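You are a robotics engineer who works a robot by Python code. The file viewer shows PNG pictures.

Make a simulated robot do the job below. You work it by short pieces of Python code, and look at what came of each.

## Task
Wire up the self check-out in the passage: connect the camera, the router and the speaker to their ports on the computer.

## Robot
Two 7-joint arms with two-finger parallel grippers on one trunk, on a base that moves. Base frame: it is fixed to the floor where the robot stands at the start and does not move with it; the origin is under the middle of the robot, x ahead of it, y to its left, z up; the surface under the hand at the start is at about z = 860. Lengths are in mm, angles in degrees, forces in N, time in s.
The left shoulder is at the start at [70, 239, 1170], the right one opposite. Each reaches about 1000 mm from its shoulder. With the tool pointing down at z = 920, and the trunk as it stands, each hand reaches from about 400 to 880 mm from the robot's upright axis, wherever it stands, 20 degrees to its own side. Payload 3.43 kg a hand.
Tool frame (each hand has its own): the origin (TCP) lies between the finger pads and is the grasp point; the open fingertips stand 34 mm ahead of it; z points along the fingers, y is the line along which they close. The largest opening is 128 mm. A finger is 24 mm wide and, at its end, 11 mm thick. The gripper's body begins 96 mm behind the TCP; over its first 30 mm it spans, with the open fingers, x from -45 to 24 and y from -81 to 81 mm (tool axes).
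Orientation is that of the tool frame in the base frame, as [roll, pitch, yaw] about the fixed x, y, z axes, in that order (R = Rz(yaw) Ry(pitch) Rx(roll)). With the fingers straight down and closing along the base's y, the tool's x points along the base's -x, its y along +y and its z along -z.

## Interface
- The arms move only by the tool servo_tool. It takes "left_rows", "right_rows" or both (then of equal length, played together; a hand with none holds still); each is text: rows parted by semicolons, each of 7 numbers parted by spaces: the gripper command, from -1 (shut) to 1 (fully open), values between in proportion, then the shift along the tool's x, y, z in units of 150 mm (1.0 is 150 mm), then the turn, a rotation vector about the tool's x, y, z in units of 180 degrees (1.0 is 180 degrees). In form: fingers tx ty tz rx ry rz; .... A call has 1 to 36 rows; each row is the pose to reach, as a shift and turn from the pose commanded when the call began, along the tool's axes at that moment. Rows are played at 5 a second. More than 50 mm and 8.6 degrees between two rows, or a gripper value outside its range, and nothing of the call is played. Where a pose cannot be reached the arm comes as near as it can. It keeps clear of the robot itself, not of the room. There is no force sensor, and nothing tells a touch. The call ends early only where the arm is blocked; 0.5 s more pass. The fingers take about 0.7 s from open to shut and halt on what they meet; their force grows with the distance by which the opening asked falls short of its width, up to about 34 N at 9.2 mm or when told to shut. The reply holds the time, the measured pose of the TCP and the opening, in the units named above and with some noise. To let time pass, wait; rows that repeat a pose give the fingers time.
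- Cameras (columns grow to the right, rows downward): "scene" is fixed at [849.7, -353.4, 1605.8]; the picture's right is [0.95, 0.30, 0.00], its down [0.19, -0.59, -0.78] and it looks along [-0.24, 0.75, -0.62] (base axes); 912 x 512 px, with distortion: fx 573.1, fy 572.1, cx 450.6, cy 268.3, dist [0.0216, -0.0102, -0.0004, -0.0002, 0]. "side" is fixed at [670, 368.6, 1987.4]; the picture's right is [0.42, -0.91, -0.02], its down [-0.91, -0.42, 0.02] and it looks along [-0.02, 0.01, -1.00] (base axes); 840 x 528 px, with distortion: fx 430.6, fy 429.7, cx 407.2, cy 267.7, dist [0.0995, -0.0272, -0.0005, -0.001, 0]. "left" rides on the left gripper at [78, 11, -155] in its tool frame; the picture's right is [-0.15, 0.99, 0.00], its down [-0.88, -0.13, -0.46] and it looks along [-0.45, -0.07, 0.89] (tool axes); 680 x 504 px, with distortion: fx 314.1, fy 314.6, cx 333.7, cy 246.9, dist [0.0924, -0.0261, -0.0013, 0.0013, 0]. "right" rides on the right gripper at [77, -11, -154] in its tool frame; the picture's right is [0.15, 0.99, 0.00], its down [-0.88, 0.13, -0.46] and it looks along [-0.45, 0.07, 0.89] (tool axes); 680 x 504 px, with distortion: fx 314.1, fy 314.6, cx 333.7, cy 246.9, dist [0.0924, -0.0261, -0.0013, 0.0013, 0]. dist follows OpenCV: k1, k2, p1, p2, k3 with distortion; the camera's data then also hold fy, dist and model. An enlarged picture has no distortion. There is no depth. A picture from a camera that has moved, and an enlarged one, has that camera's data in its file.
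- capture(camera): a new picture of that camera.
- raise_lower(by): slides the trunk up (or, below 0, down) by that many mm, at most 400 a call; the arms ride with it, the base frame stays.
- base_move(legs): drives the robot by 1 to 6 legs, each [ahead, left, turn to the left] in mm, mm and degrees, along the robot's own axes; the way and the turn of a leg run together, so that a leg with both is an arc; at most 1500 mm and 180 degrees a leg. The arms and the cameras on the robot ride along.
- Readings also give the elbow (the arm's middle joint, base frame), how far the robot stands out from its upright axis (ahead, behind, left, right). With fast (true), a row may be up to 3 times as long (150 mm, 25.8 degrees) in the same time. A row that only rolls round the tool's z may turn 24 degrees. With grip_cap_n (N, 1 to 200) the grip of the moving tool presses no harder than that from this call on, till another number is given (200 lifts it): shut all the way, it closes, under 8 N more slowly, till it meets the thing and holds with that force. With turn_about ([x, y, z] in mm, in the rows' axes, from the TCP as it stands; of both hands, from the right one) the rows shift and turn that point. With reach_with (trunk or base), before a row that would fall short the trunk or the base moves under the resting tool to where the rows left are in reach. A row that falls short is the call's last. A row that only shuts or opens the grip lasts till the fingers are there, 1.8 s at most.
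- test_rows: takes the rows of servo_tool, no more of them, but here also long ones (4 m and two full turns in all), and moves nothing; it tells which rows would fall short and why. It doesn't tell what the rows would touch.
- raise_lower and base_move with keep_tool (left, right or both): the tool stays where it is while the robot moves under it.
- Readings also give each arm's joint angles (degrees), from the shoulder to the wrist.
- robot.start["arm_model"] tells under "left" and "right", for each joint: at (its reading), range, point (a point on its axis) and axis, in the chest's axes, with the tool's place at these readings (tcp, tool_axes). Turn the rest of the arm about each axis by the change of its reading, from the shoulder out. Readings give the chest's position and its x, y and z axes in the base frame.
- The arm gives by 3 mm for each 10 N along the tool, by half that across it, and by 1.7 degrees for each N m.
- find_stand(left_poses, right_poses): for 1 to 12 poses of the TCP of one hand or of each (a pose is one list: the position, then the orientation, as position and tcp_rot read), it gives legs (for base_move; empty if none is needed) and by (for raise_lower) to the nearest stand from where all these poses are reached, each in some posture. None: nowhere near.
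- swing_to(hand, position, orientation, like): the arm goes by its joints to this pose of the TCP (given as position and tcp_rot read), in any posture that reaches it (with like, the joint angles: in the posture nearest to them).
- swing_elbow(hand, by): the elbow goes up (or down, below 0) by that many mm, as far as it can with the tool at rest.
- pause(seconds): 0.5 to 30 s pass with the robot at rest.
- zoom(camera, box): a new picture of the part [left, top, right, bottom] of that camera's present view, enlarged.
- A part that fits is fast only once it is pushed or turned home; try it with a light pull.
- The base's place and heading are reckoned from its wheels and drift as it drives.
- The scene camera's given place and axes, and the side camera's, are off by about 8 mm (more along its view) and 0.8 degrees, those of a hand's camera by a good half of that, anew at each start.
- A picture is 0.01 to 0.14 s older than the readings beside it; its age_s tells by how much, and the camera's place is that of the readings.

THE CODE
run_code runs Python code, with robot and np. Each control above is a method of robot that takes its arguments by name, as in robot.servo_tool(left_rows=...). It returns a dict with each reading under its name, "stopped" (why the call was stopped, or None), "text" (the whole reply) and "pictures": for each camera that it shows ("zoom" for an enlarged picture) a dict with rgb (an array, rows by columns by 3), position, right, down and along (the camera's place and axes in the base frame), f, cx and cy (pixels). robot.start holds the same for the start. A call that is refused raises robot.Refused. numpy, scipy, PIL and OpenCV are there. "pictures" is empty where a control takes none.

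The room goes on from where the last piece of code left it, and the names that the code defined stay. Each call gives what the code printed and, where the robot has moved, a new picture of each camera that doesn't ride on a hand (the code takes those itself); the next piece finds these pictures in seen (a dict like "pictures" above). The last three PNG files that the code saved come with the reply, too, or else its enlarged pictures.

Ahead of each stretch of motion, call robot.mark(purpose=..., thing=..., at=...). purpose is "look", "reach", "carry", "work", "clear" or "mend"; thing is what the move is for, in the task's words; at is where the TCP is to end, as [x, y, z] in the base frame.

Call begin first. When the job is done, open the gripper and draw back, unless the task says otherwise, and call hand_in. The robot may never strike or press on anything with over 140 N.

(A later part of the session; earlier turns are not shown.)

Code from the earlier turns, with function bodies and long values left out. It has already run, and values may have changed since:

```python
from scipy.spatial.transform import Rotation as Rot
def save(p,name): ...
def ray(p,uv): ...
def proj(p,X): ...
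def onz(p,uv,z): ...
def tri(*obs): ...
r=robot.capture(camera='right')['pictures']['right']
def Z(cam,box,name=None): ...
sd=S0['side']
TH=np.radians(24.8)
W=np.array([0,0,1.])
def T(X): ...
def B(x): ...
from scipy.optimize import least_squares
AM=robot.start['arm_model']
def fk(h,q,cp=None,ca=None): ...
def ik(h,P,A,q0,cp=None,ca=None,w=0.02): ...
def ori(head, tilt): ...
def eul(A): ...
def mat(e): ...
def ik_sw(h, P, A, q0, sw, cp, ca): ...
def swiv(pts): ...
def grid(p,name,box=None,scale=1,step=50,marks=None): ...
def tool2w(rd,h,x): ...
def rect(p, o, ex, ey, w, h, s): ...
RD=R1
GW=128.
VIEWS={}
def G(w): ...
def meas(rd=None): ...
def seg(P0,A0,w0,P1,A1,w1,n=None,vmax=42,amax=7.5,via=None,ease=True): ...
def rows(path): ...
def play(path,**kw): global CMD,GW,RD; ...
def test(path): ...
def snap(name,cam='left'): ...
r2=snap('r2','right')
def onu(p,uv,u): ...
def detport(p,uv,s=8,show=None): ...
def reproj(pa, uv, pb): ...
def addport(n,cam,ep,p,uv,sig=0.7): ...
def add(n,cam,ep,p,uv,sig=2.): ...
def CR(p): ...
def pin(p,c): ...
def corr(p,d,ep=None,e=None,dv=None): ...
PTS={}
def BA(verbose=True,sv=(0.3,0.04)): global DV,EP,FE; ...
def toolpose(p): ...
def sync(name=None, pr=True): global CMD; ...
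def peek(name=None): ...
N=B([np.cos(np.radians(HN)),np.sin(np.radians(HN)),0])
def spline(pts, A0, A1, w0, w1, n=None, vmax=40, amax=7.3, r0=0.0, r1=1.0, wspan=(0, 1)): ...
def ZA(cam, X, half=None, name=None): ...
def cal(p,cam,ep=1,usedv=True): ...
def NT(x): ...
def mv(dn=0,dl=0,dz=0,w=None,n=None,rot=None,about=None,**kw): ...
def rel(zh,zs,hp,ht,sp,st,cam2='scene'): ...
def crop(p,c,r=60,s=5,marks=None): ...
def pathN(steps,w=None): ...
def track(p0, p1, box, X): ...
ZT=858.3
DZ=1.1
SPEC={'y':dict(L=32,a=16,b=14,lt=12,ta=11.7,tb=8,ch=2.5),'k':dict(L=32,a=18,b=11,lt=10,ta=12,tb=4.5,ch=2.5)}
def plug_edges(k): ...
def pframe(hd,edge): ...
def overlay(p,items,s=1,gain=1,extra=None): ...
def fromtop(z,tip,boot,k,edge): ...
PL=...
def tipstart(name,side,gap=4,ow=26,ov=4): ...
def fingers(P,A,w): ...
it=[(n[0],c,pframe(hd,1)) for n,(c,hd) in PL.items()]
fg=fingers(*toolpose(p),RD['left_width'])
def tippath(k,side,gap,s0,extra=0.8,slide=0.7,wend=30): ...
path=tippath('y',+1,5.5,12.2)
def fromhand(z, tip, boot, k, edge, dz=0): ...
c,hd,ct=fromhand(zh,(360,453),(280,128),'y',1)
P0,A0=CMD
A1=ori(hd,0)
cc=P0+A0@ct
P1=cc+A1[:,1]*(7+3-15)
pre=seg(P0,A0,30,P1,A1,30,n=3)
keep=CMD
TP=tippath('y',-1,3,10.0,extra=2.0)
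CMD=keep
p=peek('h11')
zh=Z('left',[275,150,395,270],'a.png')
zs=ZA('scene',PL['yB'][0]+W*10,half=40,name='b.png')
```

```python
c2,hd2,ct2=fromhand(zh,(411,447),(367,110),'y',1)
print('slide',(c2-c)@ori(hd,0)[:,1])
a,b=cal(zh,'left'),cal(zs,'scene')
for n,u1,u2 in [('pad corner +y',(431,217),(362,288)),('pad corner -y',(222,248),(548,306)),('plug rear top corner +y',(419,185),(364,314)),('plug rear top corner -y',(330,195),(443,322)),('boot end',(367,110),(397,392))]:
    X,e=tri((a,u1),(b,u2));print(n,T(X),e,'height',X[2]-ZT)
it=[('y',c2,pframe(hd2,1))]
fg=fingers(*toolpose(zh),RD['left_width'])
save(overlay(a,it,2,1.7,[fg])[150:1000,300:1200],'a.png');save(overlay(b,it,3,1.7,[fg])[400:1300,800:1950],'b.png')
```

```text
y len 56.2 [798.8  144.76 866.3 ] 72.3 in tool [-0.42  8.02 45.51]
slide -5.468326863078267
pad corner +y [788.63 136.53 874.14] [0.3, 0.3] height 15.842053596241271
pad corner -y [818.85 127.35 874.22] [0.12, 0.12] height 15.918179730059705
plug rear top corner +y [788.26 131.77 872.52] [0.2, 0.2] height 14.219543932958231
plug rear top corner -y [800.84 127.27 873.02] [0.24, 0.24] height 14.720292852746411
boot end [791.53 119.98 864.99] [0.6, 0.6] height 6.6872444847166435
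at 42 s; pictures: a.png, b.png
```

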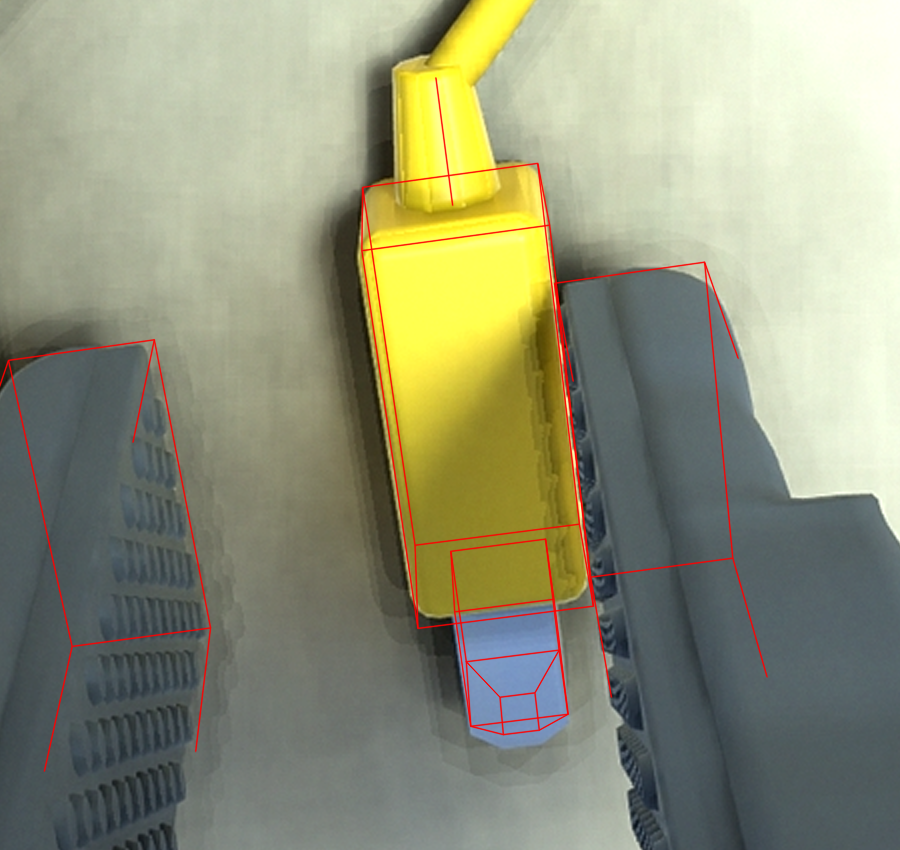

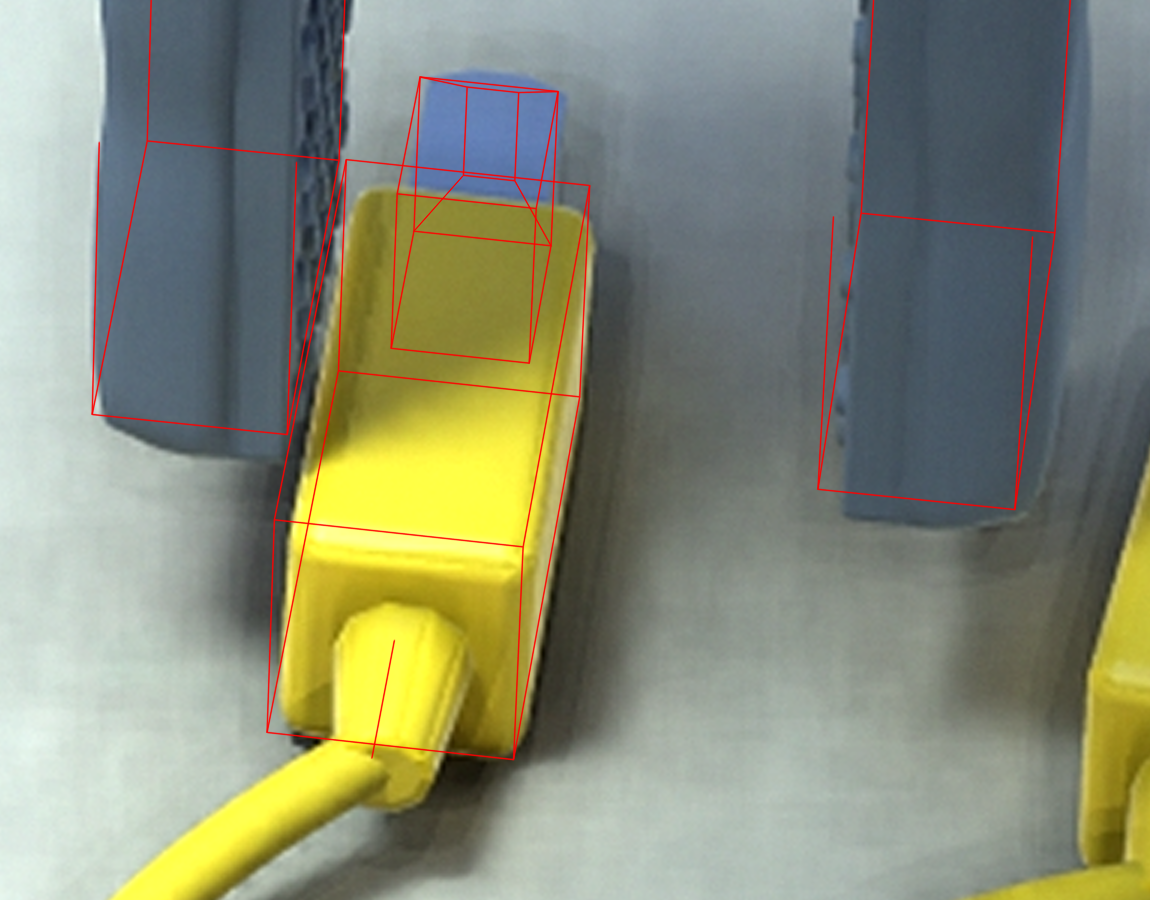

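```python
def rollpose(O,A0,y,psi,yz):
    # O: point on the plug's pivot edge; yz: middle between the fingertips in the (y, up) plane
    A=Rot.from_rotvec(np.radians(psi)*np.cross(W,y)).as_matrix()@A0
    return O+y*yz[0]+W*yz[1]-34*A[:,2],A
def rot2(p,ph):
    c,s=np.cos(np.radians(ph)),np.sin(np.radians(ph));return np.array([p[0]*c+p[1]*s,-p[0]*s+p[1]*c])
P0,A0=CMD;A1=ori(hd2,0);y=A1[:,1]
cc=P0+A0@ct2;ztab=P0[2]-34-16.7;print('table in commanded terms',ztab)
O=cc+y*7;O[2]=ztab
Pg,Ag=rollpose(O,A1,y,0,(-7,11.4))
PH=47
rollp=[(*rollpose(O,A1,y,ph,rot2((-7,11.4),ph)+[0,0.3]),10.5) for ph in np.array([.1,.27,.45,.63,.8,.93,1])*PH]
pre=seg(P0,A0,30,Pg,Ag,22,n=3)+[(Pg,Ag,10.5)]
test(pre+rollp)
robot.mark(purpose='mend',thing='network cable plug, rolled flat to match its port',at=rollp[-1][0].tolist())
play(pre)
zh=Z('left',[275,150,395,270]);assert 11<RD['left_width']<15
play(rollp)
p=peek('h12');zh2=Z('left',[275,150,395,270],'a.png');zs=ZA('scene',O+W*10,half=40,name='b.png');save(zh,'c.png')
```

```text
table in commanded terms 860.1924010507785
every row is in reach
t 43.6 stopped None n 4 TCP(T) [798.96 145.6  908.6 ] err(T) [0.76 0.01 3.01] rot err [-0.    0.32  0.1 ] w 12.2
  elbow(T) [ 584.71 -116.61 1126.6 ] q [83.7, 10.3, 87.3, 93.7, -84.0, -94.3, 15.7] chest z 1171.3
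t 45.5 stopped None n 7 TCP(T) [764.8  156.32 897.  ] err(T) [ 0.35 -0.05  0.43] rot err [-0.29  0.09 -0.2 ] w 11.4
  elbow(T) [ 579.48 -123.89 1109.3 ] q [83.0, 9.3, 106.0, 128.0, -31.0, -99.7, -19.0] chest z 1171.2
cam-pose minus cmd (T) [ 0.68 -1.35  1.49] [-0.33  0.1  -0.28]
at 46 s; pictures: scene, side, a.png, b.png, c.png
```

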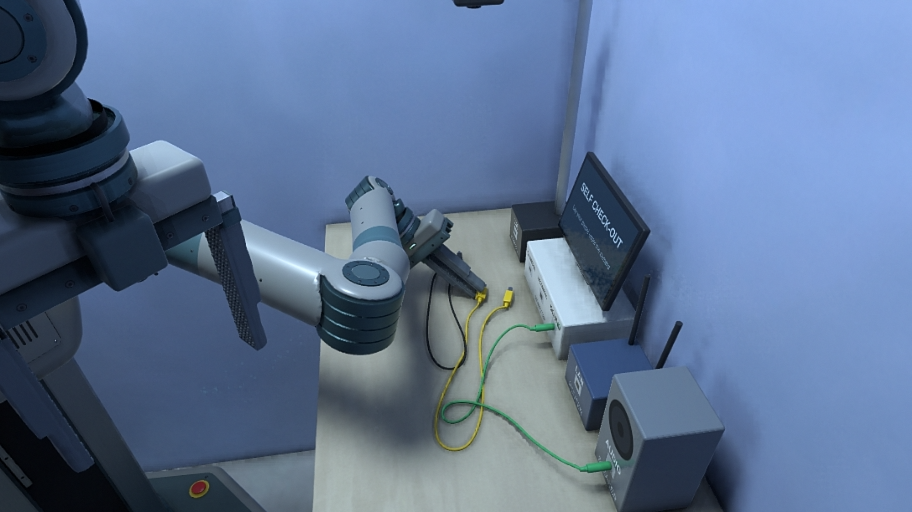

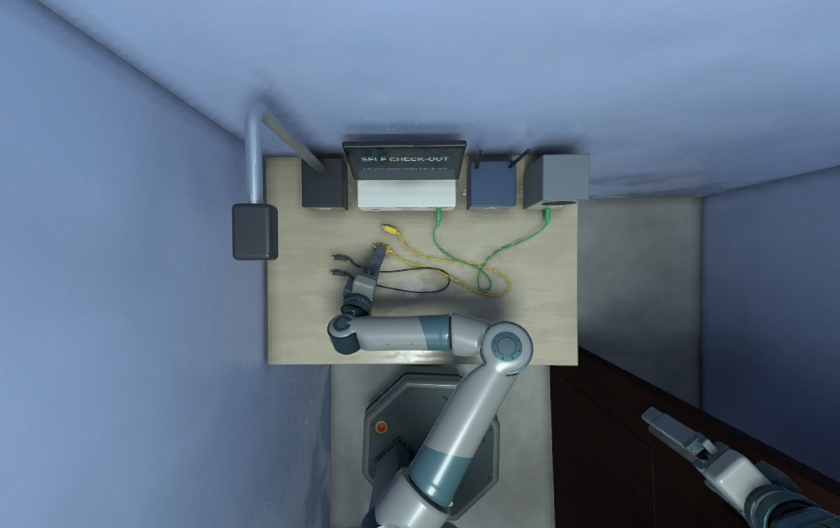

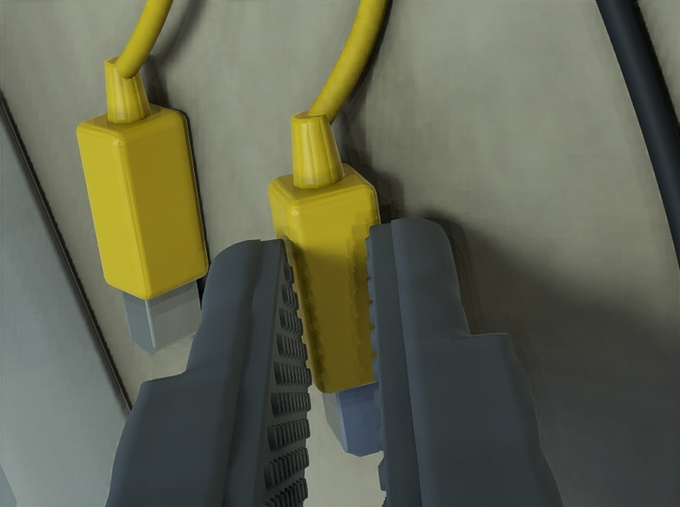

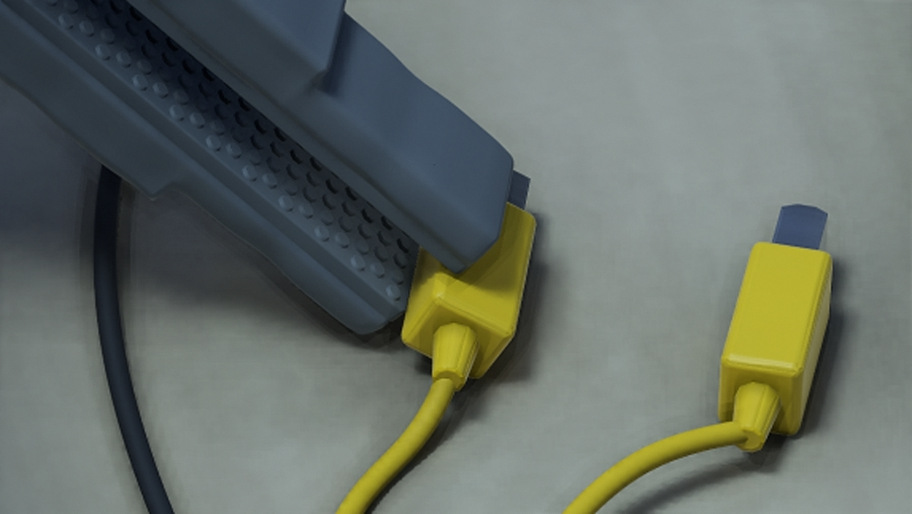

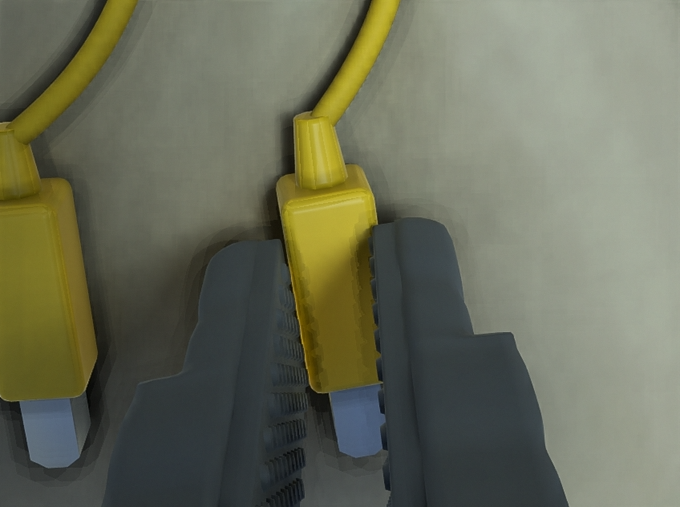

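```python
a,b=cal(zh2,'left'),cal(zs,'scene');Pc,Ac=toolpose(zh2)
def yz(X):
    Xc=CMD[0]+CMD[1]@(Ac.T@(X-Pc))-O;return np.array([Xc@y,Xc[2],Xc@(-A1[:,0])])
for n,u1,u2 in [('top-',(287,203),(441,289)),('bot-',(270,183),(516,336)),('top+',(376,188),(403,335)),('E',(350,166),(478,379)),('boot',(311,117),(447,385)),('pad-',(282,239),(458,273)),('pad+',(371,226),(402,317))]:
    X,e=tri((a,u1),(b,u2));print(n,T(X),e,'height',round(X[2]-ZT,1),'rel. O',yz(X))
```

```text
top- [785.42 130.   879.81] [0.15, 0.15] height 21.5 rel. O [  1.4   18.02 -17.42]
bot- [798.09 126.67 871.5 ] [0.57, 0.57] height 13.2 rel. O [-11.68   9.71 -16.63]
top+ [779.68 132.62 867.95] [0.17, 0.17] height 9.6 rel. O [  7.67   6.16 -16.63]
E [792.24 128.76 860.37] [0.31, 0.31] height 2.1 rel. O [ -5.46  -1.41 -16.38]
boot [785.28 119.27 869.18] [0.95, 0.95] height 10.9 rel. O [ -1.77   7.33 -27.61]
pad- [789.34 134.58 879.54] [0.37, 0.37] height 21.2 rel. O [ -0.91  17.79 -11.86]
pad+ [780.7  137.02 869.27] [0.88, 0.88] height 11.0 rel. O [  8.07   7.51 -12.14]
at 46 s; pictures: none, as the robot has not moved
```

```python
def unroll(O,A0,y,psi0,mid0,w0,midE,wE,n=7):
    # the lower fingertip never sinks while the fingers open
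    low0=mid0+rot2((w0/2,0),psi0);lowE=np.array(midE,float)+[wE/2,0];out=[]
    ws=np.interp(np.linspace(0,1,n),[0,.2,.45,1],[w0+3.5,w0+5,w0+9,wE])
    for i,f in enumerate(np.interp(np.arange(n),[0,n-2,n-1],[0.02,.9,1])):
        psi=psi0*(1-f);low=low0+rot2((0,1.5),psi0)+(lowE-low0-rot2((0,1.5),psi0))*f
        out.append((*rollpose(O,A0,y,psi,low-rot2((ws[i]/2,0),psi)),ws[i]))
    return out
path=unroll(O,A1,y,PH,rot2((-7,11.4),PH)+[0,0.3],12.5,(2.5,19),30)
robot.mark(purpose='work',thing='network cable plug, rolled flat to match its port',at=path[-1][0].tolist())
play(path)
p=peek('h13');zh=Z('left',[275,150,395,270],'a.png');zs=ZA('scene',O+W*10,half=40,name='b.png')
```

```text
t 47.5 stopped None n 7 TCP(T) [789.23 149.11 912.8 ] err(T) [ 0.08  0.62 -0.39] rot err [ 0.19 -0.06 -0.2 ] w 30.2
  elbow(T) [ 583.74 -118.48 1134.3 ] q [85.1, 9.6, 87.5, 96.4, -85.3, -93.6, 13.3] chest z 1167.0
cam-pose minus cmd (T) [0.84 0.57 1.6 ] [ 0.17 -0.12 -0.29]
at 48 s; pictures: scene, side, a.png, b.png
```

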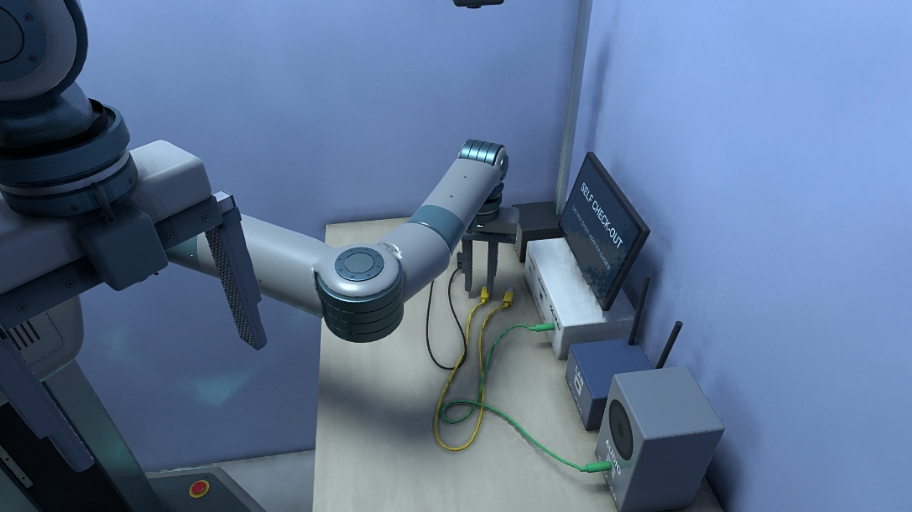

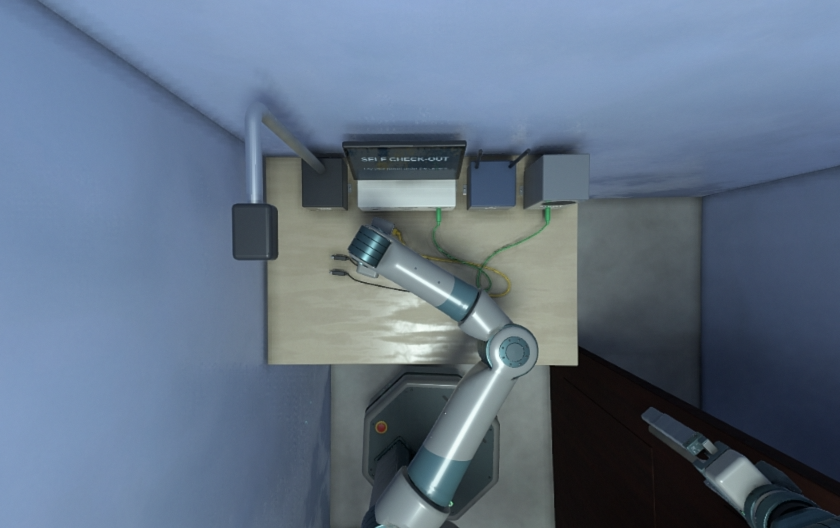

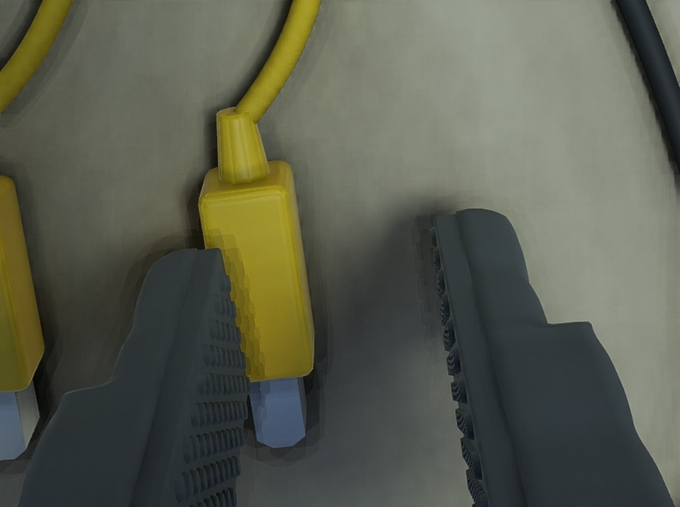

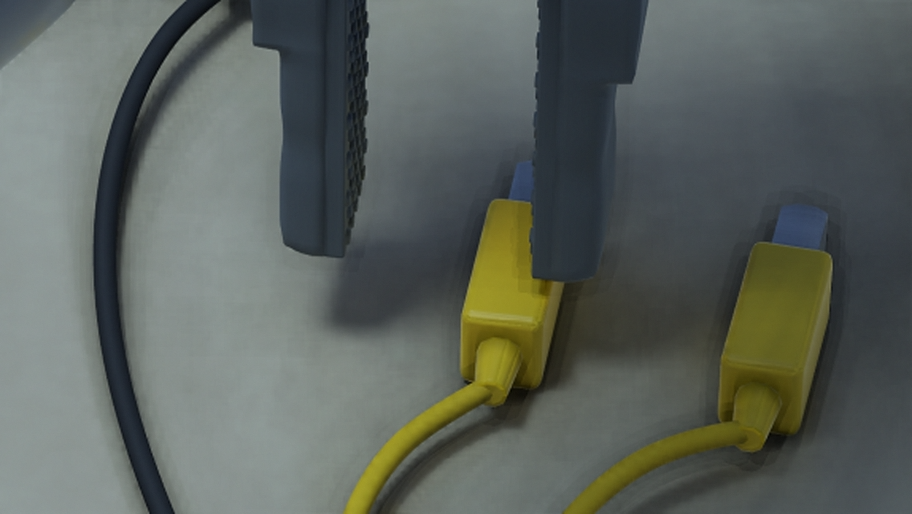

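```python
a,b=cal(zh,'left'),cal(zs,'scene')
for n,u1,u2 in [('pad +y',(431,217),(344,257)),('pad -y',(222,248),(533,277)),('top +y',(293,187),(465,316)),('top -y',(202,197),(543,324)),('boot',(235,115),(494,394))]:
    X,e=tri((a,u1),(b,u2));print(n,T(X),e,'height',round(X[2]-ZT,1))
c3,hd3,ct3=fromhand(zh,(282,446),(235,115),'y',1,dz=1.0)
save(VIEWS['h13'],'a.png')
z=Z('scene',[400,260,640,480],'b.png')
```

```text
pad +y [771.77 144.19 876.6 ] [0.29, 0.29] height 18.3
pad -y [802.24 134.51 876.68] [0.17, 0.17] height 18.4
top +y [789.77 132.24 871.37] [0.43, 0.43] height 13.1
top -y [802.4  127.22 872.4 ] [0.14, 0.14] height 14.1
boot [793.19 120.01 864.33] [0.09, 0.09] height 6.0
y len 55.7 [801.7  144.07 867.3 ] 70.0 in tool [  1.28 -12.63  47.5 ]
at 48 s; pictures: a.png, b.png
```

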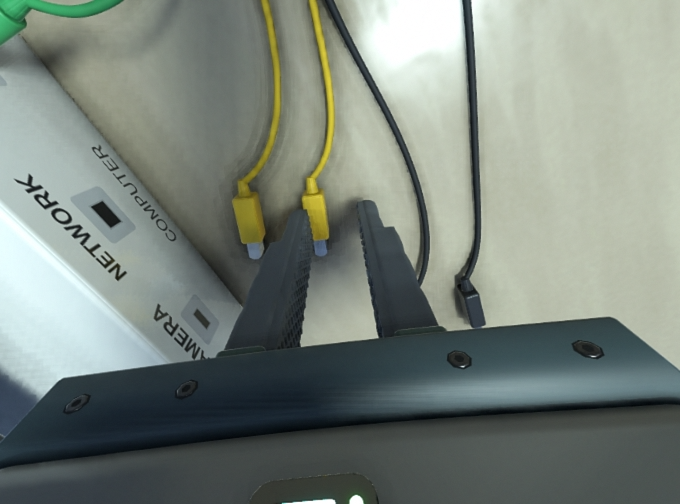

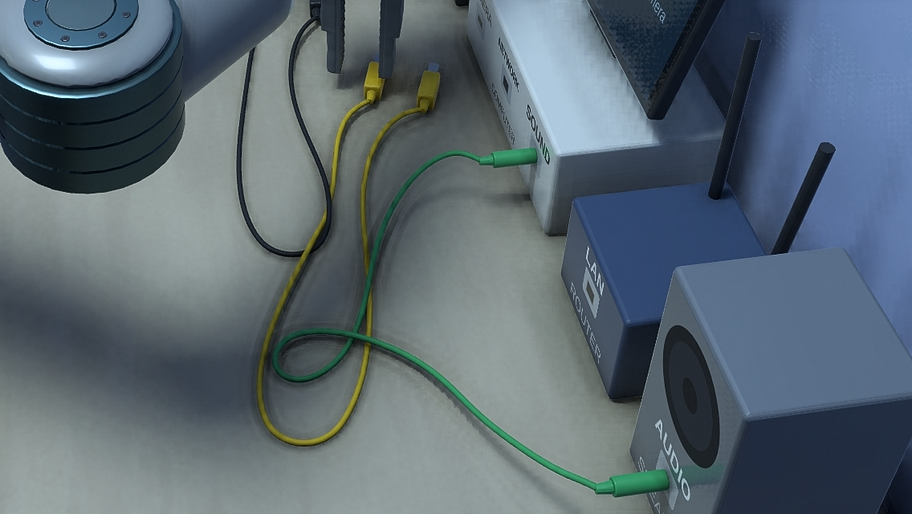

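```python
def ik3(h,P,A,q0,q3,cp,ca):
    rg=np.array(AM[h]['range']);q0=np.clip(np.array(q0,float),rg[:,0]+.01,rg[:,1]-.01)
    def f(q):
        p,a,pts=fk(h,q,cp,ca)
        return np.r_[p-P,200*Rot.from_matrix(a@A.T).as_rotvec(),0.05*(q[2]-q3)]
    s=least_squares(f,q0,bounds=(rg[:,0],rg[:,1]));return s.x,np.linalg.norm(s.fun[:6])
def caps(h,q,cp,ca):
    P,A,pts=fk(h,q,cp,ca);t=lambda x:P+A@np.array(x,float);sy=1 if h=='left' else -1
    return {'upper':(pts[1],pts[3],55),'elbow':(pts[3],pts[3],68),'fore':(pts[3],pts[5],48),'wrist':(pts[5],t([0,0,-160]),55),'body':(t([0,-40,-125]),t([0,40,-125]),35),'cam':(t([30,0,-170]),t([80,11*sy,-165]),24),'fing':(t([0,0,-96]),t([0,0,10]),18)}
def segd(a,b,c,d):
    s=np.linspace(0,1,15)[:,None];X=a+(b-a)*s;Y=c+(d-c)*s;return np.linalg.norm(X[:,None]-Y[None],axis=2).min()
def clear(ql,qr,cp,ca):
    Lc,Rc=caps('left',ql,cp,ca),caps('right',qr,cp,ca)
    return min((round(segd(*l_[:2],*r_[:2])-l_[2]-r_[2]),a,b) for a,l_ in Lc.items() for b,r_ in Rc.items() if not(a=='fing' and b=='fing'))
def rori(hs,roll):
    # right tool facing a plug of heading hs; roll 0: camera up, 90: camera to the plug's left
    h=TH+np.radians(hs);d=np.array([np.cos(h),np.sin(h),0]);z=-d;x=W*np.cos(np.radians(roll))+np.cross(W,d)*np.sin(np.radians(roll))
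    return np.array([x,np.cross(z,x),z]).T
cp0=np.array(RD['chest position']);ca=np.array(RD['chest axes']).T
if np.linalg.norm(fk('left',RD['left_joint angles'],cp0,ca)[0]-RD['left_position'])>15: ca=ca.T
print(fk('left',RD['left_joint angles'],cp0,ca)[0]-RD['left_position'],fk('right',RD['right_joint angles'],cp0,ca)[0]-RD['right_position'])
for dzt,st,hs in [(0,(600,20,955),-105),(0,(580,-40,955),-95),(90,(590,0,955),-110),(0,(640,60,955),-125)]:
    cp=cp0+W*dzt;print('---',dzt,st,hs);QR={}
    for roll in (0,90):
        A=rori(hs,roll);P=B(st)+(-A[:,2])*(18+34)
        q,e=ik3('right',P,A,[70,20,-80,80,60,-40,30],-80,cp,ca);QR[roll]=q;pts=fk('right',q,cp,ca)[2]
        print('R',roll,round(e,1),q.round(),T(pts[3]).round(),T(pts[5]).round())
    for lab,c_,hd_ in [('yB',(801,144,866),70),('kB',(728,261,866),85),('st',st,hs),('LAN',(872,-129,905),0),('NET',(872,81,905),0),('USB',(872,286,905),0)]:
        A=ori(hd_,0);q0=np.array(RD['left_joint angles']);q0[6]+=(hd_-72)*.85
        q,e=ik3('left',B(c_)-28*A[:,2],A,q0,87,cp,ca);pts=fk('left',q,cp,ca)[2]
        print(lab,round(e,1),q.round(),T(pts[3]).round(),clear(q,QR[0],cp,ca),clear(q,QR[90],cp,ca))
```

```text
[-3.52 -0.68  4.07] [-5.91  0.73  3.4 ]
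--- 0 (600, 20, 955) -105
R 0 0.0 [ 60. -13. -80.  63. 145. -48.  91.] [ 213. -386.  967.] [ 525. -258.  955.]
R 90 0.0 [ 60. -13. -80.  63. -35.  48.   1.] [ 213. -386.  967.] [ 525. -258.  955.]
yB 0.0 [ 81.  10.  87.  93. -82. -95.  15.] [ 583. -114. 1106.] (22, 'elbow', 'cam') (18, 'elbow', 'body')
kB 0.0 [  76.   19.   87.  104.  -79. -100.   10.] [ 610.  -51. 1077.] (39, 'elbow', 'fing') (37, 'elbow', 'body')
st 0.0 [  96.  -20.   87.  130.  -98.  -90. -168.] [ 420. -267. 1214.] (106, 'body', 'fing') (106, 'body', 'fing')
LAN 0.0 [ 89.  -0.  87.  62. -87. -92. -14.] [ 538. -180. 1159.] (32, 'elbow', 'cam') (64, 'elbow', 'body')
NET 0.0 [ 88.  12.  87.  75. -87. -93. -40.] [ 592. -108. 1154.] (63, 'elbow', 'cam') (66, 'elbow', 'body')
USB 0.0 [ 87.  32.  87.  68. -86. -93. -53.] [ 646.   35. 1152.] (126, 'elbow', 'fing') (126, 'elbow', 'fing')
--- 0 (580, -40, 955) -95
R 0 0.0 [ 64. -14. -80.  50. 152. -69.  85.] [ 225. -391.  996.] [ 555. -327.  955.]
R 90 0.0 [ 64. -14. -80.  50. -28.  69.  -5.] [ 225. -391.  996.] [ 555. -327.  955.]
yB 0.0 [ 81.  10.  87.  93. -82. -95.  15.] [ 583. -114. 1106.] (66, 'elbow', 'fing') (49, 'elbow', 'body')
kB 0.0 [  76.   19.   87.  104.  -79. -100.   10.] [ 610.  -51. 1077.] (44, 'elbow', 'fing') (44, 'elbow', 'fing')
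st 0.0 [ 124.  -23.  119.  130. -107.  -60. -142.] [ 356. -237. 1378.] (106, 'body', 'fing') (106, 'body', 'fing')
LAN 0.0 [ 89.  -0.  87.  62. -87. -92. -14.] [ 538. -180. 1159.] (53, 'elbow', 'cam') (67, 'elbow', 'body')
NET 0.0 [ 88.  12.  87.  75. -87. -93. -40.] [ 592. -108. 1154.] (102, 'elbow', 'cam') (92, 'elbow', 'body')
USB 0.0 [ 87.  32.  87.  68. -86. -93. -53.] [ 646.   35. 1152.] (153, 'elbow', 'fing') (153, 'elbow', 'fing')
--- 90 (590, 0, 955) -110
R 0 0.0 [ 51. -10. -80.  62. 143. -47.  84.] [ 175. -381. 1001.] [ 491. -271.  955.]
R 90 0.0 [ 51. -10. -80.  62. -37.  47.  -6.] [ 175. -381. 1001.] [ 492. -271.  955.]
yB 0.0 [ 68.  10.  87.  90. -68. -96.  19.] [ 566.  -98. 1105.] (46, 'elbow', 'cam') (32, 'elbow', 'body')
kB 0.0 [  58.   17.   87.  101.  -61. -107.   19.] [ 570.  -26. 1045.] (5, 'elbow', 'fing') (5, 'elbow', 'fing')
st 0.1 [  88.  -23.   95.  131.  -85.  -86. -171.] [ 400. -279. 1243.] (106, 'body', 'fing') (106, 'body', 'fing')
LAN 0.0 [ 80.   0.  87.  60. -80. -88. -13.] [ 537. -173. 1188.] (66, 'elbow', 'cam') (90, 'elbow', 'body')
NET 0.0 [ 77.  12.  87.  73. -76. -92. -38.] [ 586.  -99. 1167.] (93, 'elbow', 'cam') (90, 'elbow', 'body')
USB 0.0 [ 71.  32.  87.  66. -70. -95. -50.] [ 634.   47. 1149.] (134, 'elbow', 'fing') (134, 'elbow', 'fing')
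--- 0 (640, 60, 955) -125
R 0 0.0 [ 53. -14. -80.  78. 114. -19. 118.] [ 195. -364.  925.] [ 475. -176.  955.]
R 90 0.0 [ 53. -14. -80.  78. -66.  19.  28.] [ 195. -364.  925.] [ 475. -176.  955.]
yB 0.0 [ 81.  10.  87.  93. -82. -95.  15.] [ 583. -114. 1106.] (10, 'upper', 'cam') (20, 'elbow', 'body')
kB 0.0 [  76.   19.   87.  104.  -79. -100.   10.] [ 610.  -51. 1077.] (32, 'upper', 'cam') (10, 'elbow', 'body')
st 0.0 [ 136.    1.  126.  124. -123.  -41. -172.] [ 460.  -93. 1461.] (106, 'body', 'fing') (106, 'body', 'fing')
LAN 0.0 [ 89.  -0.  87.  62. -87. -92. -14.] [ 538. -180. 1159.] (50, 'upper', 'cam') (87, 'elbow', 'body')
NET 0.0 [ 88.  12.  87.  75. -87. -93. -40.] [ 592. -108. 1154.] (51, 'upper', 'cam') (67, 'elbow', 'body')
USB 0.0 [ 87.  32.  87.  68. -86. -93. -53.] [ 646.   35. 1152.] (113, 'elbow', 'fing') (113, 'elbow', 'fing')
at 48 s; pictures: none, as the robot has not moved
```

```python
CMDR=[np.array(RD['right_position'],float),mat(RD['right_tcp_rot'])];GWR=128.
def rows_(path,C):
    P0,A0=C;L=[]
    for P,A,w in path:
        t=A0.T@(P-P0)/150;rv=Rot.from_matrix(A0.T@A).as_rotvec()/np.pi
        L.append(' '.join('%.6f'%x for x in [G(w),*t,*rv]))
    return '; '.join(L)
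def play2(pl_=None,pr_=None,**kw):
    global RD,CMD,GW,CMDR,GWR
    if pl_ and pr_:
        n=max(len(pl_),len(pr_));pl_=pl_+[pl_[-1]]*(n-len(pl_));pr_=pr_+[pr_[-1]]*(n-len(pr_))
    if pl_: kw['left_rows']=rows_(pl_,CMD)
    if pr_: kw['right_rows']=rows_(pr_,CMDR)
    rd=robot.servo_tool(**kw);RD=rd
    if pl_: CMD=[pl_[-1][0].copy(),pl_[-1][1].copy()];GW=pl_[-1][2]
    if pr_: CMDR=[pr_[-1][0].copy(),pr_[-1][1].copy()];GWR=pr_[-1][2]
    print('t',rd['time'],'stopped',rd['stopped'],'n',len(pl_ or pr_),'chest z',rd['chest position'][2])
    for h,C in (('left',CMD),('right',CMDR)):
        P=np.array(rd[h+'_position']);A=mat(rd[h+'_tcp_rot'])
        print(' ',h,T(P),'err',T(P-C[0]),'rot',T(np.degrees(Rot.from_matrix(A@C[1].T).as_rotvec())),'w',rd[h+'_width'],'elb',T(rd[h+'_elbow']).round(),np.round(rd[h+'_joint angles']))
    if rd['stopped'] or 'short' in rd['text']: print(rd['text'])
    return rd
HS=-98;ST=B([585,30,960]);DS=B([np.cos(np.radians(HS)),np.sin(np.radians(HS)),0])
AR0=rori(HS,0);PR_eng=ST+DS*(16+2+34);PR_rdy=PR_eng+DS*70
P0,A0=CMDR
pr=spline([P0,P0-W*150+B([10,-10,0]),B([540,-300,985]),PR_rdy+DS*70,PR_rdy],A0,AR0,128,26,r0=0.1,r1=0.9,vmax=40,wspan=(0,.4))
q=np.array(RD['right_joint angles']);ql=np.array(RD['left_joint angles'])
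for P,A,w in pr[::2]+pr[-1:]:
    q,e=ik3('right',P,A,q,-78,cp0,ca);pts=fk('right',q,cp0,ca)[2]
    print(T(P).round(),round(e,1),q.round(),'elb',T(pts[3]).round(),'wr',T(pts[5]).round(),clear(ql,q,cp0,ca))
print(len(pr),robot.test_rows(right_rows=rows_(pr,CMDR))['text'])
ext=seg(PR_rdy,AR0,26,PR_eng,AR0,26)+seg(PR_eng,AR0,26,PR_eng,rori(HS,-90),26,n=4,ease=False)
print(robot.test_rows(right_rows=rows_(pr+ext,CMDR))['text'])
As=ori(HS,0);Ps=ST+W*28+DS*(-1)
pl_=spline([CMD[0],CMD[0]+W*90,Ps+B([80,40,10]),Ps],CMD[1],As,30,30,r0=0.08,r1=1)
print(len(pl_),robot.test_rows(left_rows=rows_(pl_,CMD))['text'])
print('handle',T(tri((cal(r2,'right'),(235,148)),(cal(r,'right',0),(62,62)))[0]))
```

```text
[ 458. -373. 1292.] 0.0 [ 119.   -3.  -78.   57.  111. -114.   67.] elb [ 163. -448. 1382.] wr [ 459. -373. 1528.] (232, 'elbow', 'fing')
[ 460. -374. 1270.] 0.0 [ 117.   -2.  -78.   60.  110. -112.   69.] elb [ 163. -459. 1369.] wr [ 461. -374. 1506.] (222, 'elbow', 'fing')
[ 466. -371. 1228.] 0.0 [ 113.   -1.  -78.   63.  110. -110.   72.] elb [ 169. -474. 1340.] wr [ 471. -386. 1463.] (202, 'elbow', 'fing')
[ 478. -359. 1174.] 0.0 [ 106.   -1.  -78.   60.  116. -106.   77.] elb [ 180. -488. 1292.] wr [ 495. -426. 1400.] (174, 'elbow', 'fing')
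[ 492. -339. 1122.] 0.0 [  99.   -1.  -78.   57.  122. -102.   80.] elb [ 190. -495. 1241.] wr [ 515. -455. 1327.] (147, 'elbow', 'fing')
[ 508. -311. 1076.] 0.0 [ 92.  -2. -78.  55. 128. -97.  83.] elb [ 198. -495. 1188.] wr [ 530. -470. 1249.] (123, 'elbow', 'fing')
[ 524. -275. 1035.] 0.0 [ 85.  -3. -78.  54. 134. -90.  86.] elb [ 203. -488. 1135.] wr [ 539. -470. 1168.] (103, 'elbow', 'fing')
[ 539. -232. 1001.] 0.0 [ 78.  -4. -78.  54. 140. -83.  87.] elb [ 204. -475. 1082.] wr [ 541. -451. 1089.] (89, 'elbow', 'fing')
[ 552. -183.  977.] 0.0 [ 70.  -6. -78.  55. 146. -74.  88.] elb [ 201. -456. 1030.] wr [ 536. -415. 1015.] (83, 'elbow', 'fing')
[ 562. -133.  963.] 0.0 [ 64.  -8. -78.  58. 151. -66.  88.] elb [ 198. -432.  989.] wr [ 529. -367.  963.] (85, 'elbow', 'fing')
[ 567. -101.  960.] 0.0 [ 63. -10. -78.  58. 149. -64.  89.] elb [ 206. -415.  983.] wr [ 534. -335.  960.] (85, 'elbow', 'cam')
[568. -91. 960.] 0.0 [ 62. -11. -78.  58. 148. -63.  89.] elb [ 208. -409.  982.] wr [ 535. -325.  960.] (77, 'elbow', 'cam')
[568. -91. 960.] 0.0 [ 62. -11. -78.  58. 148. -63.  89.] elb [ 208. -409.  982.] wr [ 535. -325.  960.] (77, 'elbow', 'cam')
23 every row is in reach
every row is in reach
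33 every row is in reach
handle [ 368.77 -499.24  945.05]
at 48 s; pictures: scene, side
```

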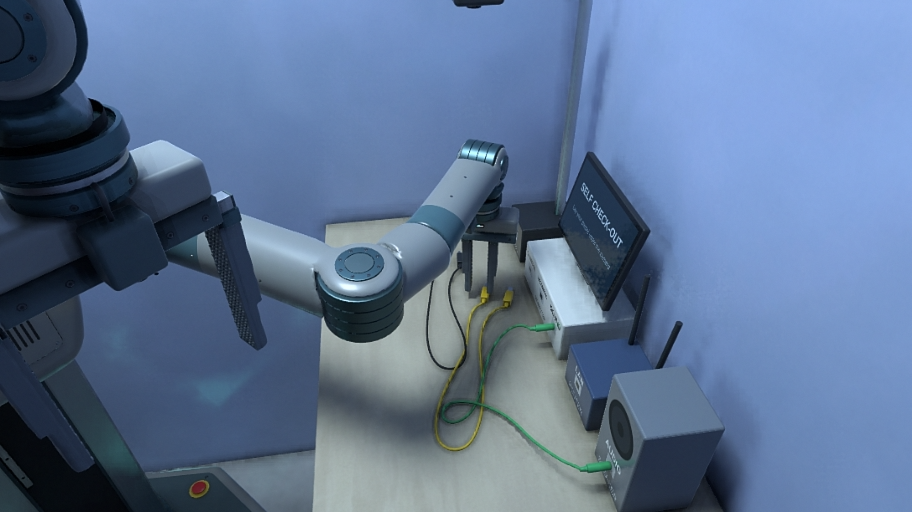

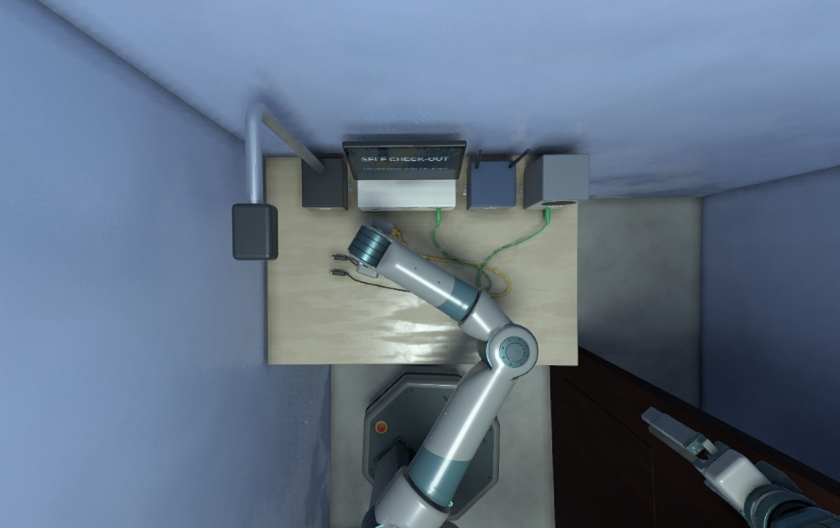

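```python
print('door foot',T(tri((cal(r2,'right'),(297,127)),(cal(r,'right',0),(237,97)))[0]),T(onz(cal(r2,'right'),(297,127),0)),T(onz(cal(r2,'right'),(236,205),0)),[T(onz(cal(sd,'side'),uv,0)) for uv in [(553,520),(552,380)]])
P0,A0=CMDR;w0_=P0-236*A0[:,2];w1_=PR_rdy-236*AR0[:,2]
wp=spline([w0_,B([530,-345,1400]),B([555,-350,1100]),w1_],A0,AR0,128,26,r0=0.15,r1=1,vmax=36,wspan=(0,.4))
pr=[(P+236*A[:,2],A,w) for P,A,w in wp]
q=np.array(RD['right_joint angles'])
for P,A,w in pr[::2]+pr[-1:]:
    q,e=ik3('right',P,A,q,-80,cp0,ca);pts=fk('right',q,cp0,ca)[2]
    print(T(P+34*A[:,2]).round(),round(e,1),q.round(),'elb',T(pts[3]).round(),'wr',T(pts[5]).round(),clear(ql,q,cp0,ca))
print(len(pr),max(np.linalg.norm(a[0]-b[0]) for a,b in zip(pr,pr[1:])),robot.test_rows(right_rows=rows_(pr,CMDR))['text'])
```

```text
door foot [ 421.95 -552.49   -5.78] [ 419.02 -550.2     0.  ] [  503.27 -1014.41     0.  ] [array([-409.48, -555.98,    0.  ]), array([ 214.07, -559.2 ,    0.  ])]
[ 459. -372. 1257.] 0.0 [ 120.   -3.  -80.   56.  112. -113.   67.] elb [ 161. -446. 1387.] wr [ 460. -372. 1527.] (231, 'elbow', 'fing')
[ 471. -368. 1233.] 0.0 [ 118.   -3.  -80.   58.  111. -111.   68.] elb [ 170. -448. 1372.] wr [ 472. -368. 1503.] (212, 'elbow', 'fing')
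[ 490. -361. 1182.] 0.0 [ 113.   -4.  -80.   60.  107. -108.   70.] elb [ 185. -454. 1340.] wr [ 490. -361. 1452.] (182, 'elbow', 'fing')
[ 493. -300. 1122.] 0.0 [ 107.   -5.  -80.   64.  114. -102.   80.] elb [ 201. -462. 1294.] wr [ 508. -356. 1386.] (118, 'elbow', 'fing')
[ 497. -239. 1074.] 0.0 [100.  -6. -80.  66. 120. -95.  88.] elb [ 212. -467. 1245.] wr [ 521. -351. 1318.] (71, 'elbow', 'fing')
[ 505. -184. 1037.] 0.0 [ 93.  -7. -80.  67. 125. -87.  93.] elb [ 220. -467. 1193.] wr [ 531. -348. 1250.] (45, 'elbow', 'fing')
[ 516. -137. 1010.] 0.0 [ 86.  -7. -80.  67. 129. -80.  96.] elb [ 223. -462. 1140.] wr [ 538. -344. 1182.] (27, 'elbow', 'body')
[ 532. -100.  991.] 0.0 [ 78.  -8. -80.  65. 134. -73.  96.] elb [ 223. -452. 1089.] wr [ 541. -340. 1113.] (30, 'elbow', 'body')
[550. -74. 976.] 0.0 [ 72.  -9. -80.  62. 141. -67.  93.] elb [ 219. -436. 1041.] wr [ 541. -335. 1044.] (49, 'elbow', 'cam')
[565. -62. 966.] 0.0 [ 66. -10. -80.  59. 147. -64.  90.] elb [ 214. -421. 1006.] wr [ 539. -329.  990.] (64, 'elbow', 'cam')
[572. -58. 961.] 0.0 [ 64. -11. -80.  58. 151. -62.  88.] elb [ 210. -413.  989.] wr [ 536. -325.  963.] (75, 'elbow', 'cam')
[573. -57. 960.] 0.0 [ 63. -11. -80.  58. 151. -62.  88.] elb [ 210. -412.  987.] wr [ 535. -325.  960.] (77, 'elbow', 'cam')
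22 41.501893300067934 right hand would fall short: row 11, 12, 13, 14, 15, 16, 17, 18, 19, 20, 21, 22 (row 11: the arm would meet the other arm; short by 26.0 mm and 6.0 degrees; another posture of the arm reaches the last pose; with reach_with the robot looks for a place from which the rows are in reach)
at 48 s; pictures: scene, side
```

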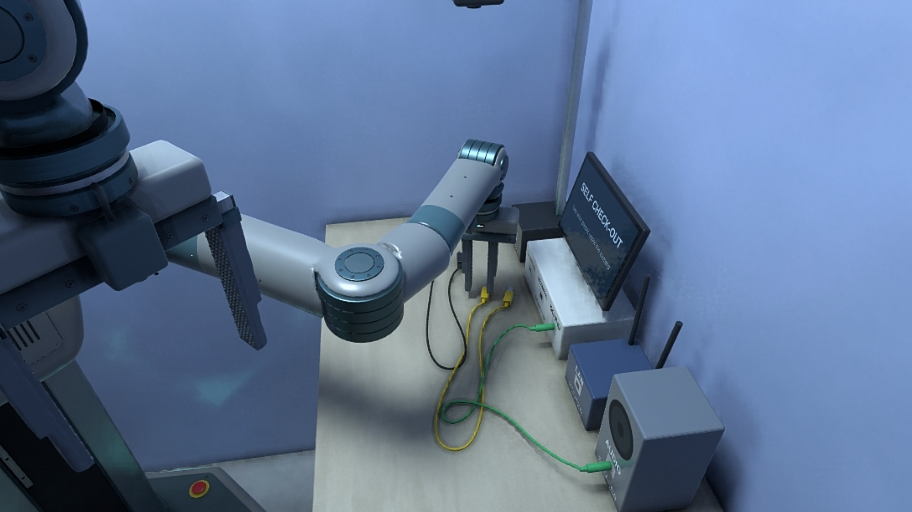

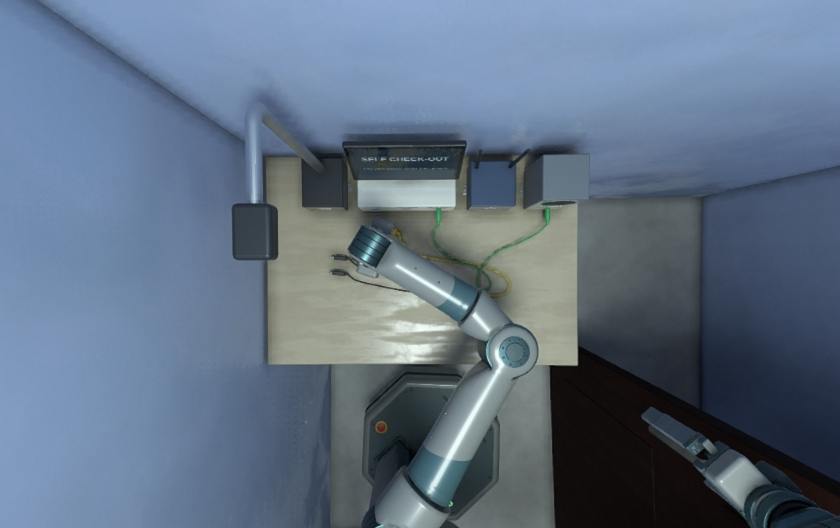

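```python
PR_rdy=PR_eng+DS*90;w1_=PR_rdy-236*AR0[:,2]
hR=HS+180
def rpose(yaw,pitch):
    h=TH+np.radians(yaw);d=np.array([np.cos(h),np.sin(h),0]);t=np.radians(pitch)
    z=d*np.sin(t)-W*np.cos(t);x=d*np.cos(t)+W*np.sin(t);return np.array([x,np.cross(z,x),z]).T
y0=np.degrees(np.arctan2(T(A0[:,0])[1],T(A0[:,0])[0]))
from scipy.interpolate import PchipInterpolator as PC
kn=np.array([0,3,7,10,13,16,19,22,24])
Wk=np.array([T(w0_),[490,-365,1450],[535,-362,1300],[548,-365,1205],[550,-365,1150],[548,-362,1085],[542,-355,1020],[535,-347,972],T(w1_)])
yk=[y0,y0-12,y0-35,hR+4,hR,hR,hR,hR,hR];pk=[0,0,4,19,38,57,74,86,90]
pr=[]
for i in range(1,25):
    A=rpose(float(PC(kn,yk)(i)),float(PC(kn,pk)(i)));pr.append((B(PC(kn,Wk)(i))+236*A[:,2],A,max(26,128-102*i/8)))
pr[-1]=(PR_rdy,AR0,26)
q=np.array(RD['right_joint angles'])
for P,A,w in pr[1::2]:
    q,e=ik3('right',P,A,q,-80,cp0,ca);pts=fk('right',q,cp0,ca)[2]
    print(T(P+34*A[:,2]).round(),round(e,1),q.round(),'elb',T(pts[3]).round(),'wr',T(pts[5]).round(),clear(ql,q,cp0,ca))
def steps(p,C):
    p=[(C[0],C[1],0)]+p
    return max(np.linalg.norm(a[0]-b[0]) for a,b in zip(p,p[1:])),max(np.degrees(Rot.from_matrix(a[1]@b[1].T).magnitude()) for a,b in zip(p,p[1:]))
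print(steps(pr,CMDR),robot.test_rows(right_rows=rows_(pr,CMDR))['text'])
# the left arm's later poses, with the right hand waiting
hold=(CMD[0],CMD[1],30);prs=pr[2::3]
def LP(c_,hd_): A=ori(hd_,0);return (B(c_)-28*A[:,2],A,30)
seq=[LP((801,144,868),70),LP((700,80,960),-15),LP((585,30,960),HS),LP((760,-100,960),-30),LP((872,-129,905),0),LP((820,0,980),30),LP((842,125,868),68),LP((872,81,905),0),LP((768,257,868),85),LP((728,261,868),85)]
print(robot.test_rows(left_rows=rows_([hold]*len(prs)+seq,CMD),right_rows=rows_(prs+[prs[-1]]*len(seq),CMDR))['text'],len(prs))
```

```text
[ 479. -367. 1210.] 0.0 [ 116.   -4.  -80.   59.  109. -109.   76.] elb [ 176. -453. 1358.] wr [ 479. -367. 1480.] (199, 'elbow', 'fing')
[ 501. -363. 1146.] 0.0 [ 110.   -5.  -80.   62.  104. -106.   87.] elb [ 194. -460. 1314.] wr [ 502. -364. 1416.] (172, 'elbow', 'fing')
[ 524. -351. 1067.] 0.0 [ 102.   -6.  -80.   62.   99. -103.  100.] elb [ 213. -461. 1258.] wr [ 527. -362. 1337.] (137, 'elbow', 'cam')
[ 539. -328.  998.] 0.0 [ 94.  -7. -80.  62.  96. -98. 111.] elb [ 223. -461. 1205.] wr [ 541. -363. 1265.] (88, 'elbow', 'cam')
[ 554. -277.  950.] 0.0 [ 88.  -8. -80.  61. 101. -90. 117.] elb [ 226. -459. 1161.] wr [ 548. -365. 1205.] (61, 'elbow', 'cam')
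[ 568. -225.  938.] 0.0 [ 85.  -8. -80.  61. 108. -81. 118.] elb [ 226. -457. 1134.] wr [ 550. -365. 1168.] (51, 'elbow', 'cam')
[ 576. -177.  936.] 0.0 [ 81.  -8. -80.  61. 116. -74. 115.] elb [ 224. -454. 1106.] wr [ 550. -365. 1129.] (47, 'elbow', 'cam')
[ 580. -138.  938.] 0.0 [ 76.  -8. -80.  60. 125. -69. 109.] elb [ 221. -449. 1074.] wr [ 548. -362. 1085.] (50, 'elbow', 'cam')
[ 579. -108.  943.] 0.0 [ 72.  -9. -80.  60. 134. -65. 102.] elb [ 217. -441. 1043.] wr [ 544. -358. 1040.] (60, 'elbow', 'cam')
[576. -90. 948.] 0.0 [ 68.  -9. -80.  59. 142. -64.  95.] elb [ 211. -433. 1017.] wr [ 540. -352. 1001.] (74, 'elbow', 'cam')
[572. -80. 953.] 0.0 [ 65.  -9. -80.  58. 148. -64.  90.] elb [ 207. -425.  998.] wr [ 535. -347.  972.] (87, 'elbow', 'cam')
[570. -77. 960.] 0.0 [ 64.  -9. -80.  58. 152. -64.  87.] elb [ 205. -422.  990.] wr [ 532. -344.  960.] (88, 'elbow', 'fing')
(np.float64(41.50090854265182), np.float64(7.028545548033365)) every row is in reach
every row is in reach 8
at 48 s; pictures: scene, side
```

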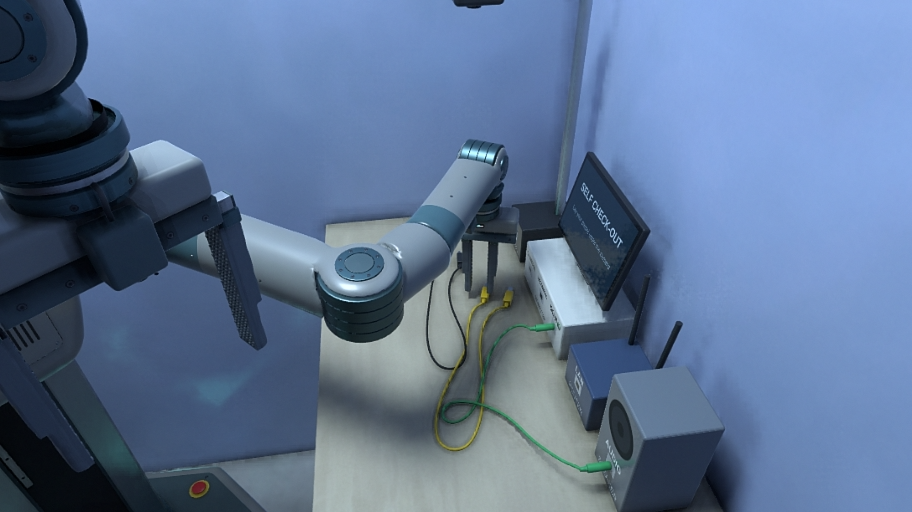

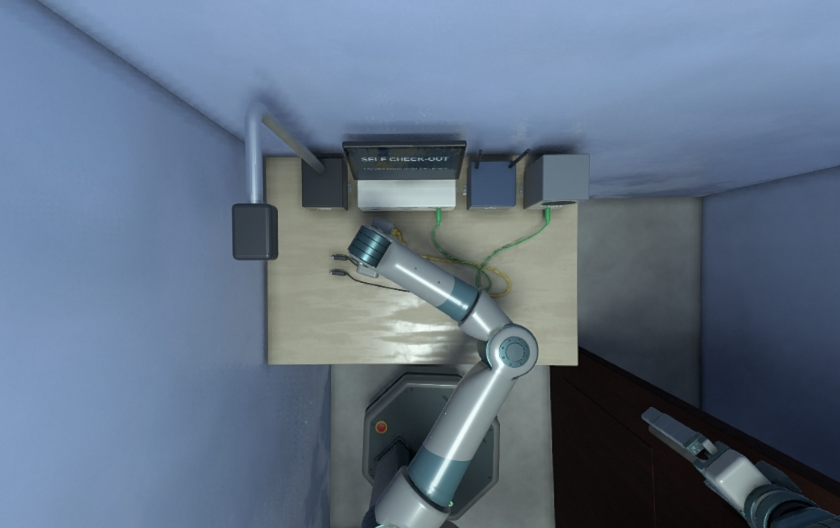

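```python
ZC=859.7   # table in the left hand's commanded terms
P0,A0=CMD;A1=ori(hd3,0);cc=P0+A0@ct3
Pg=cc+A1[:,0]*1.0;Pg[2]=ZC+2.2+34
Pu=Pg.copy();Pu[2]=P0[2]
pl_=seg(P0,A0,30,Pu,A1,30,n=2,ease=False)+seg(Pu,A1,30,Pg,A1,30,n=3)+[(Pg,A1,w) for w in (18,6,0)]
robot.mark(purpose='reach',thing='network cable plug; right hand to the hand-over spot',at=Pg.tolist())
play2(pl_,pr)
p=peek('h14');zh=Z('left',[275,150,395,270],'a.png');save(snap('r3','right'),'b.png')
```

```text
t 53.7 stopped None n 24 chest z 1169.4
  left [801.55 141.43 896.3 ] err [ 1.1  -1.05  0.4 ] rot [ 0.13  0.06 -0.  ] w 12.5 elb [ 583. -118. 1124.] [ 84.  10.  89.  93. -84. -92.  14.]
  right [ 563.66 -108.54  960.9 ] err [-1.58  2.08  0.9 ] rot [-0.12  0.16 -0.1 ] w 25.6 elb [ 197. -406.  962.] [ 59. -10. -70.  60. 138. -66.  94.]
cam-pose minus cmd (T) [ 0.29 -0.62 -0.08] [ 0.11  0.18 -0.  ]
at 54 s; pictures: scene, side, a.png, b.png
```

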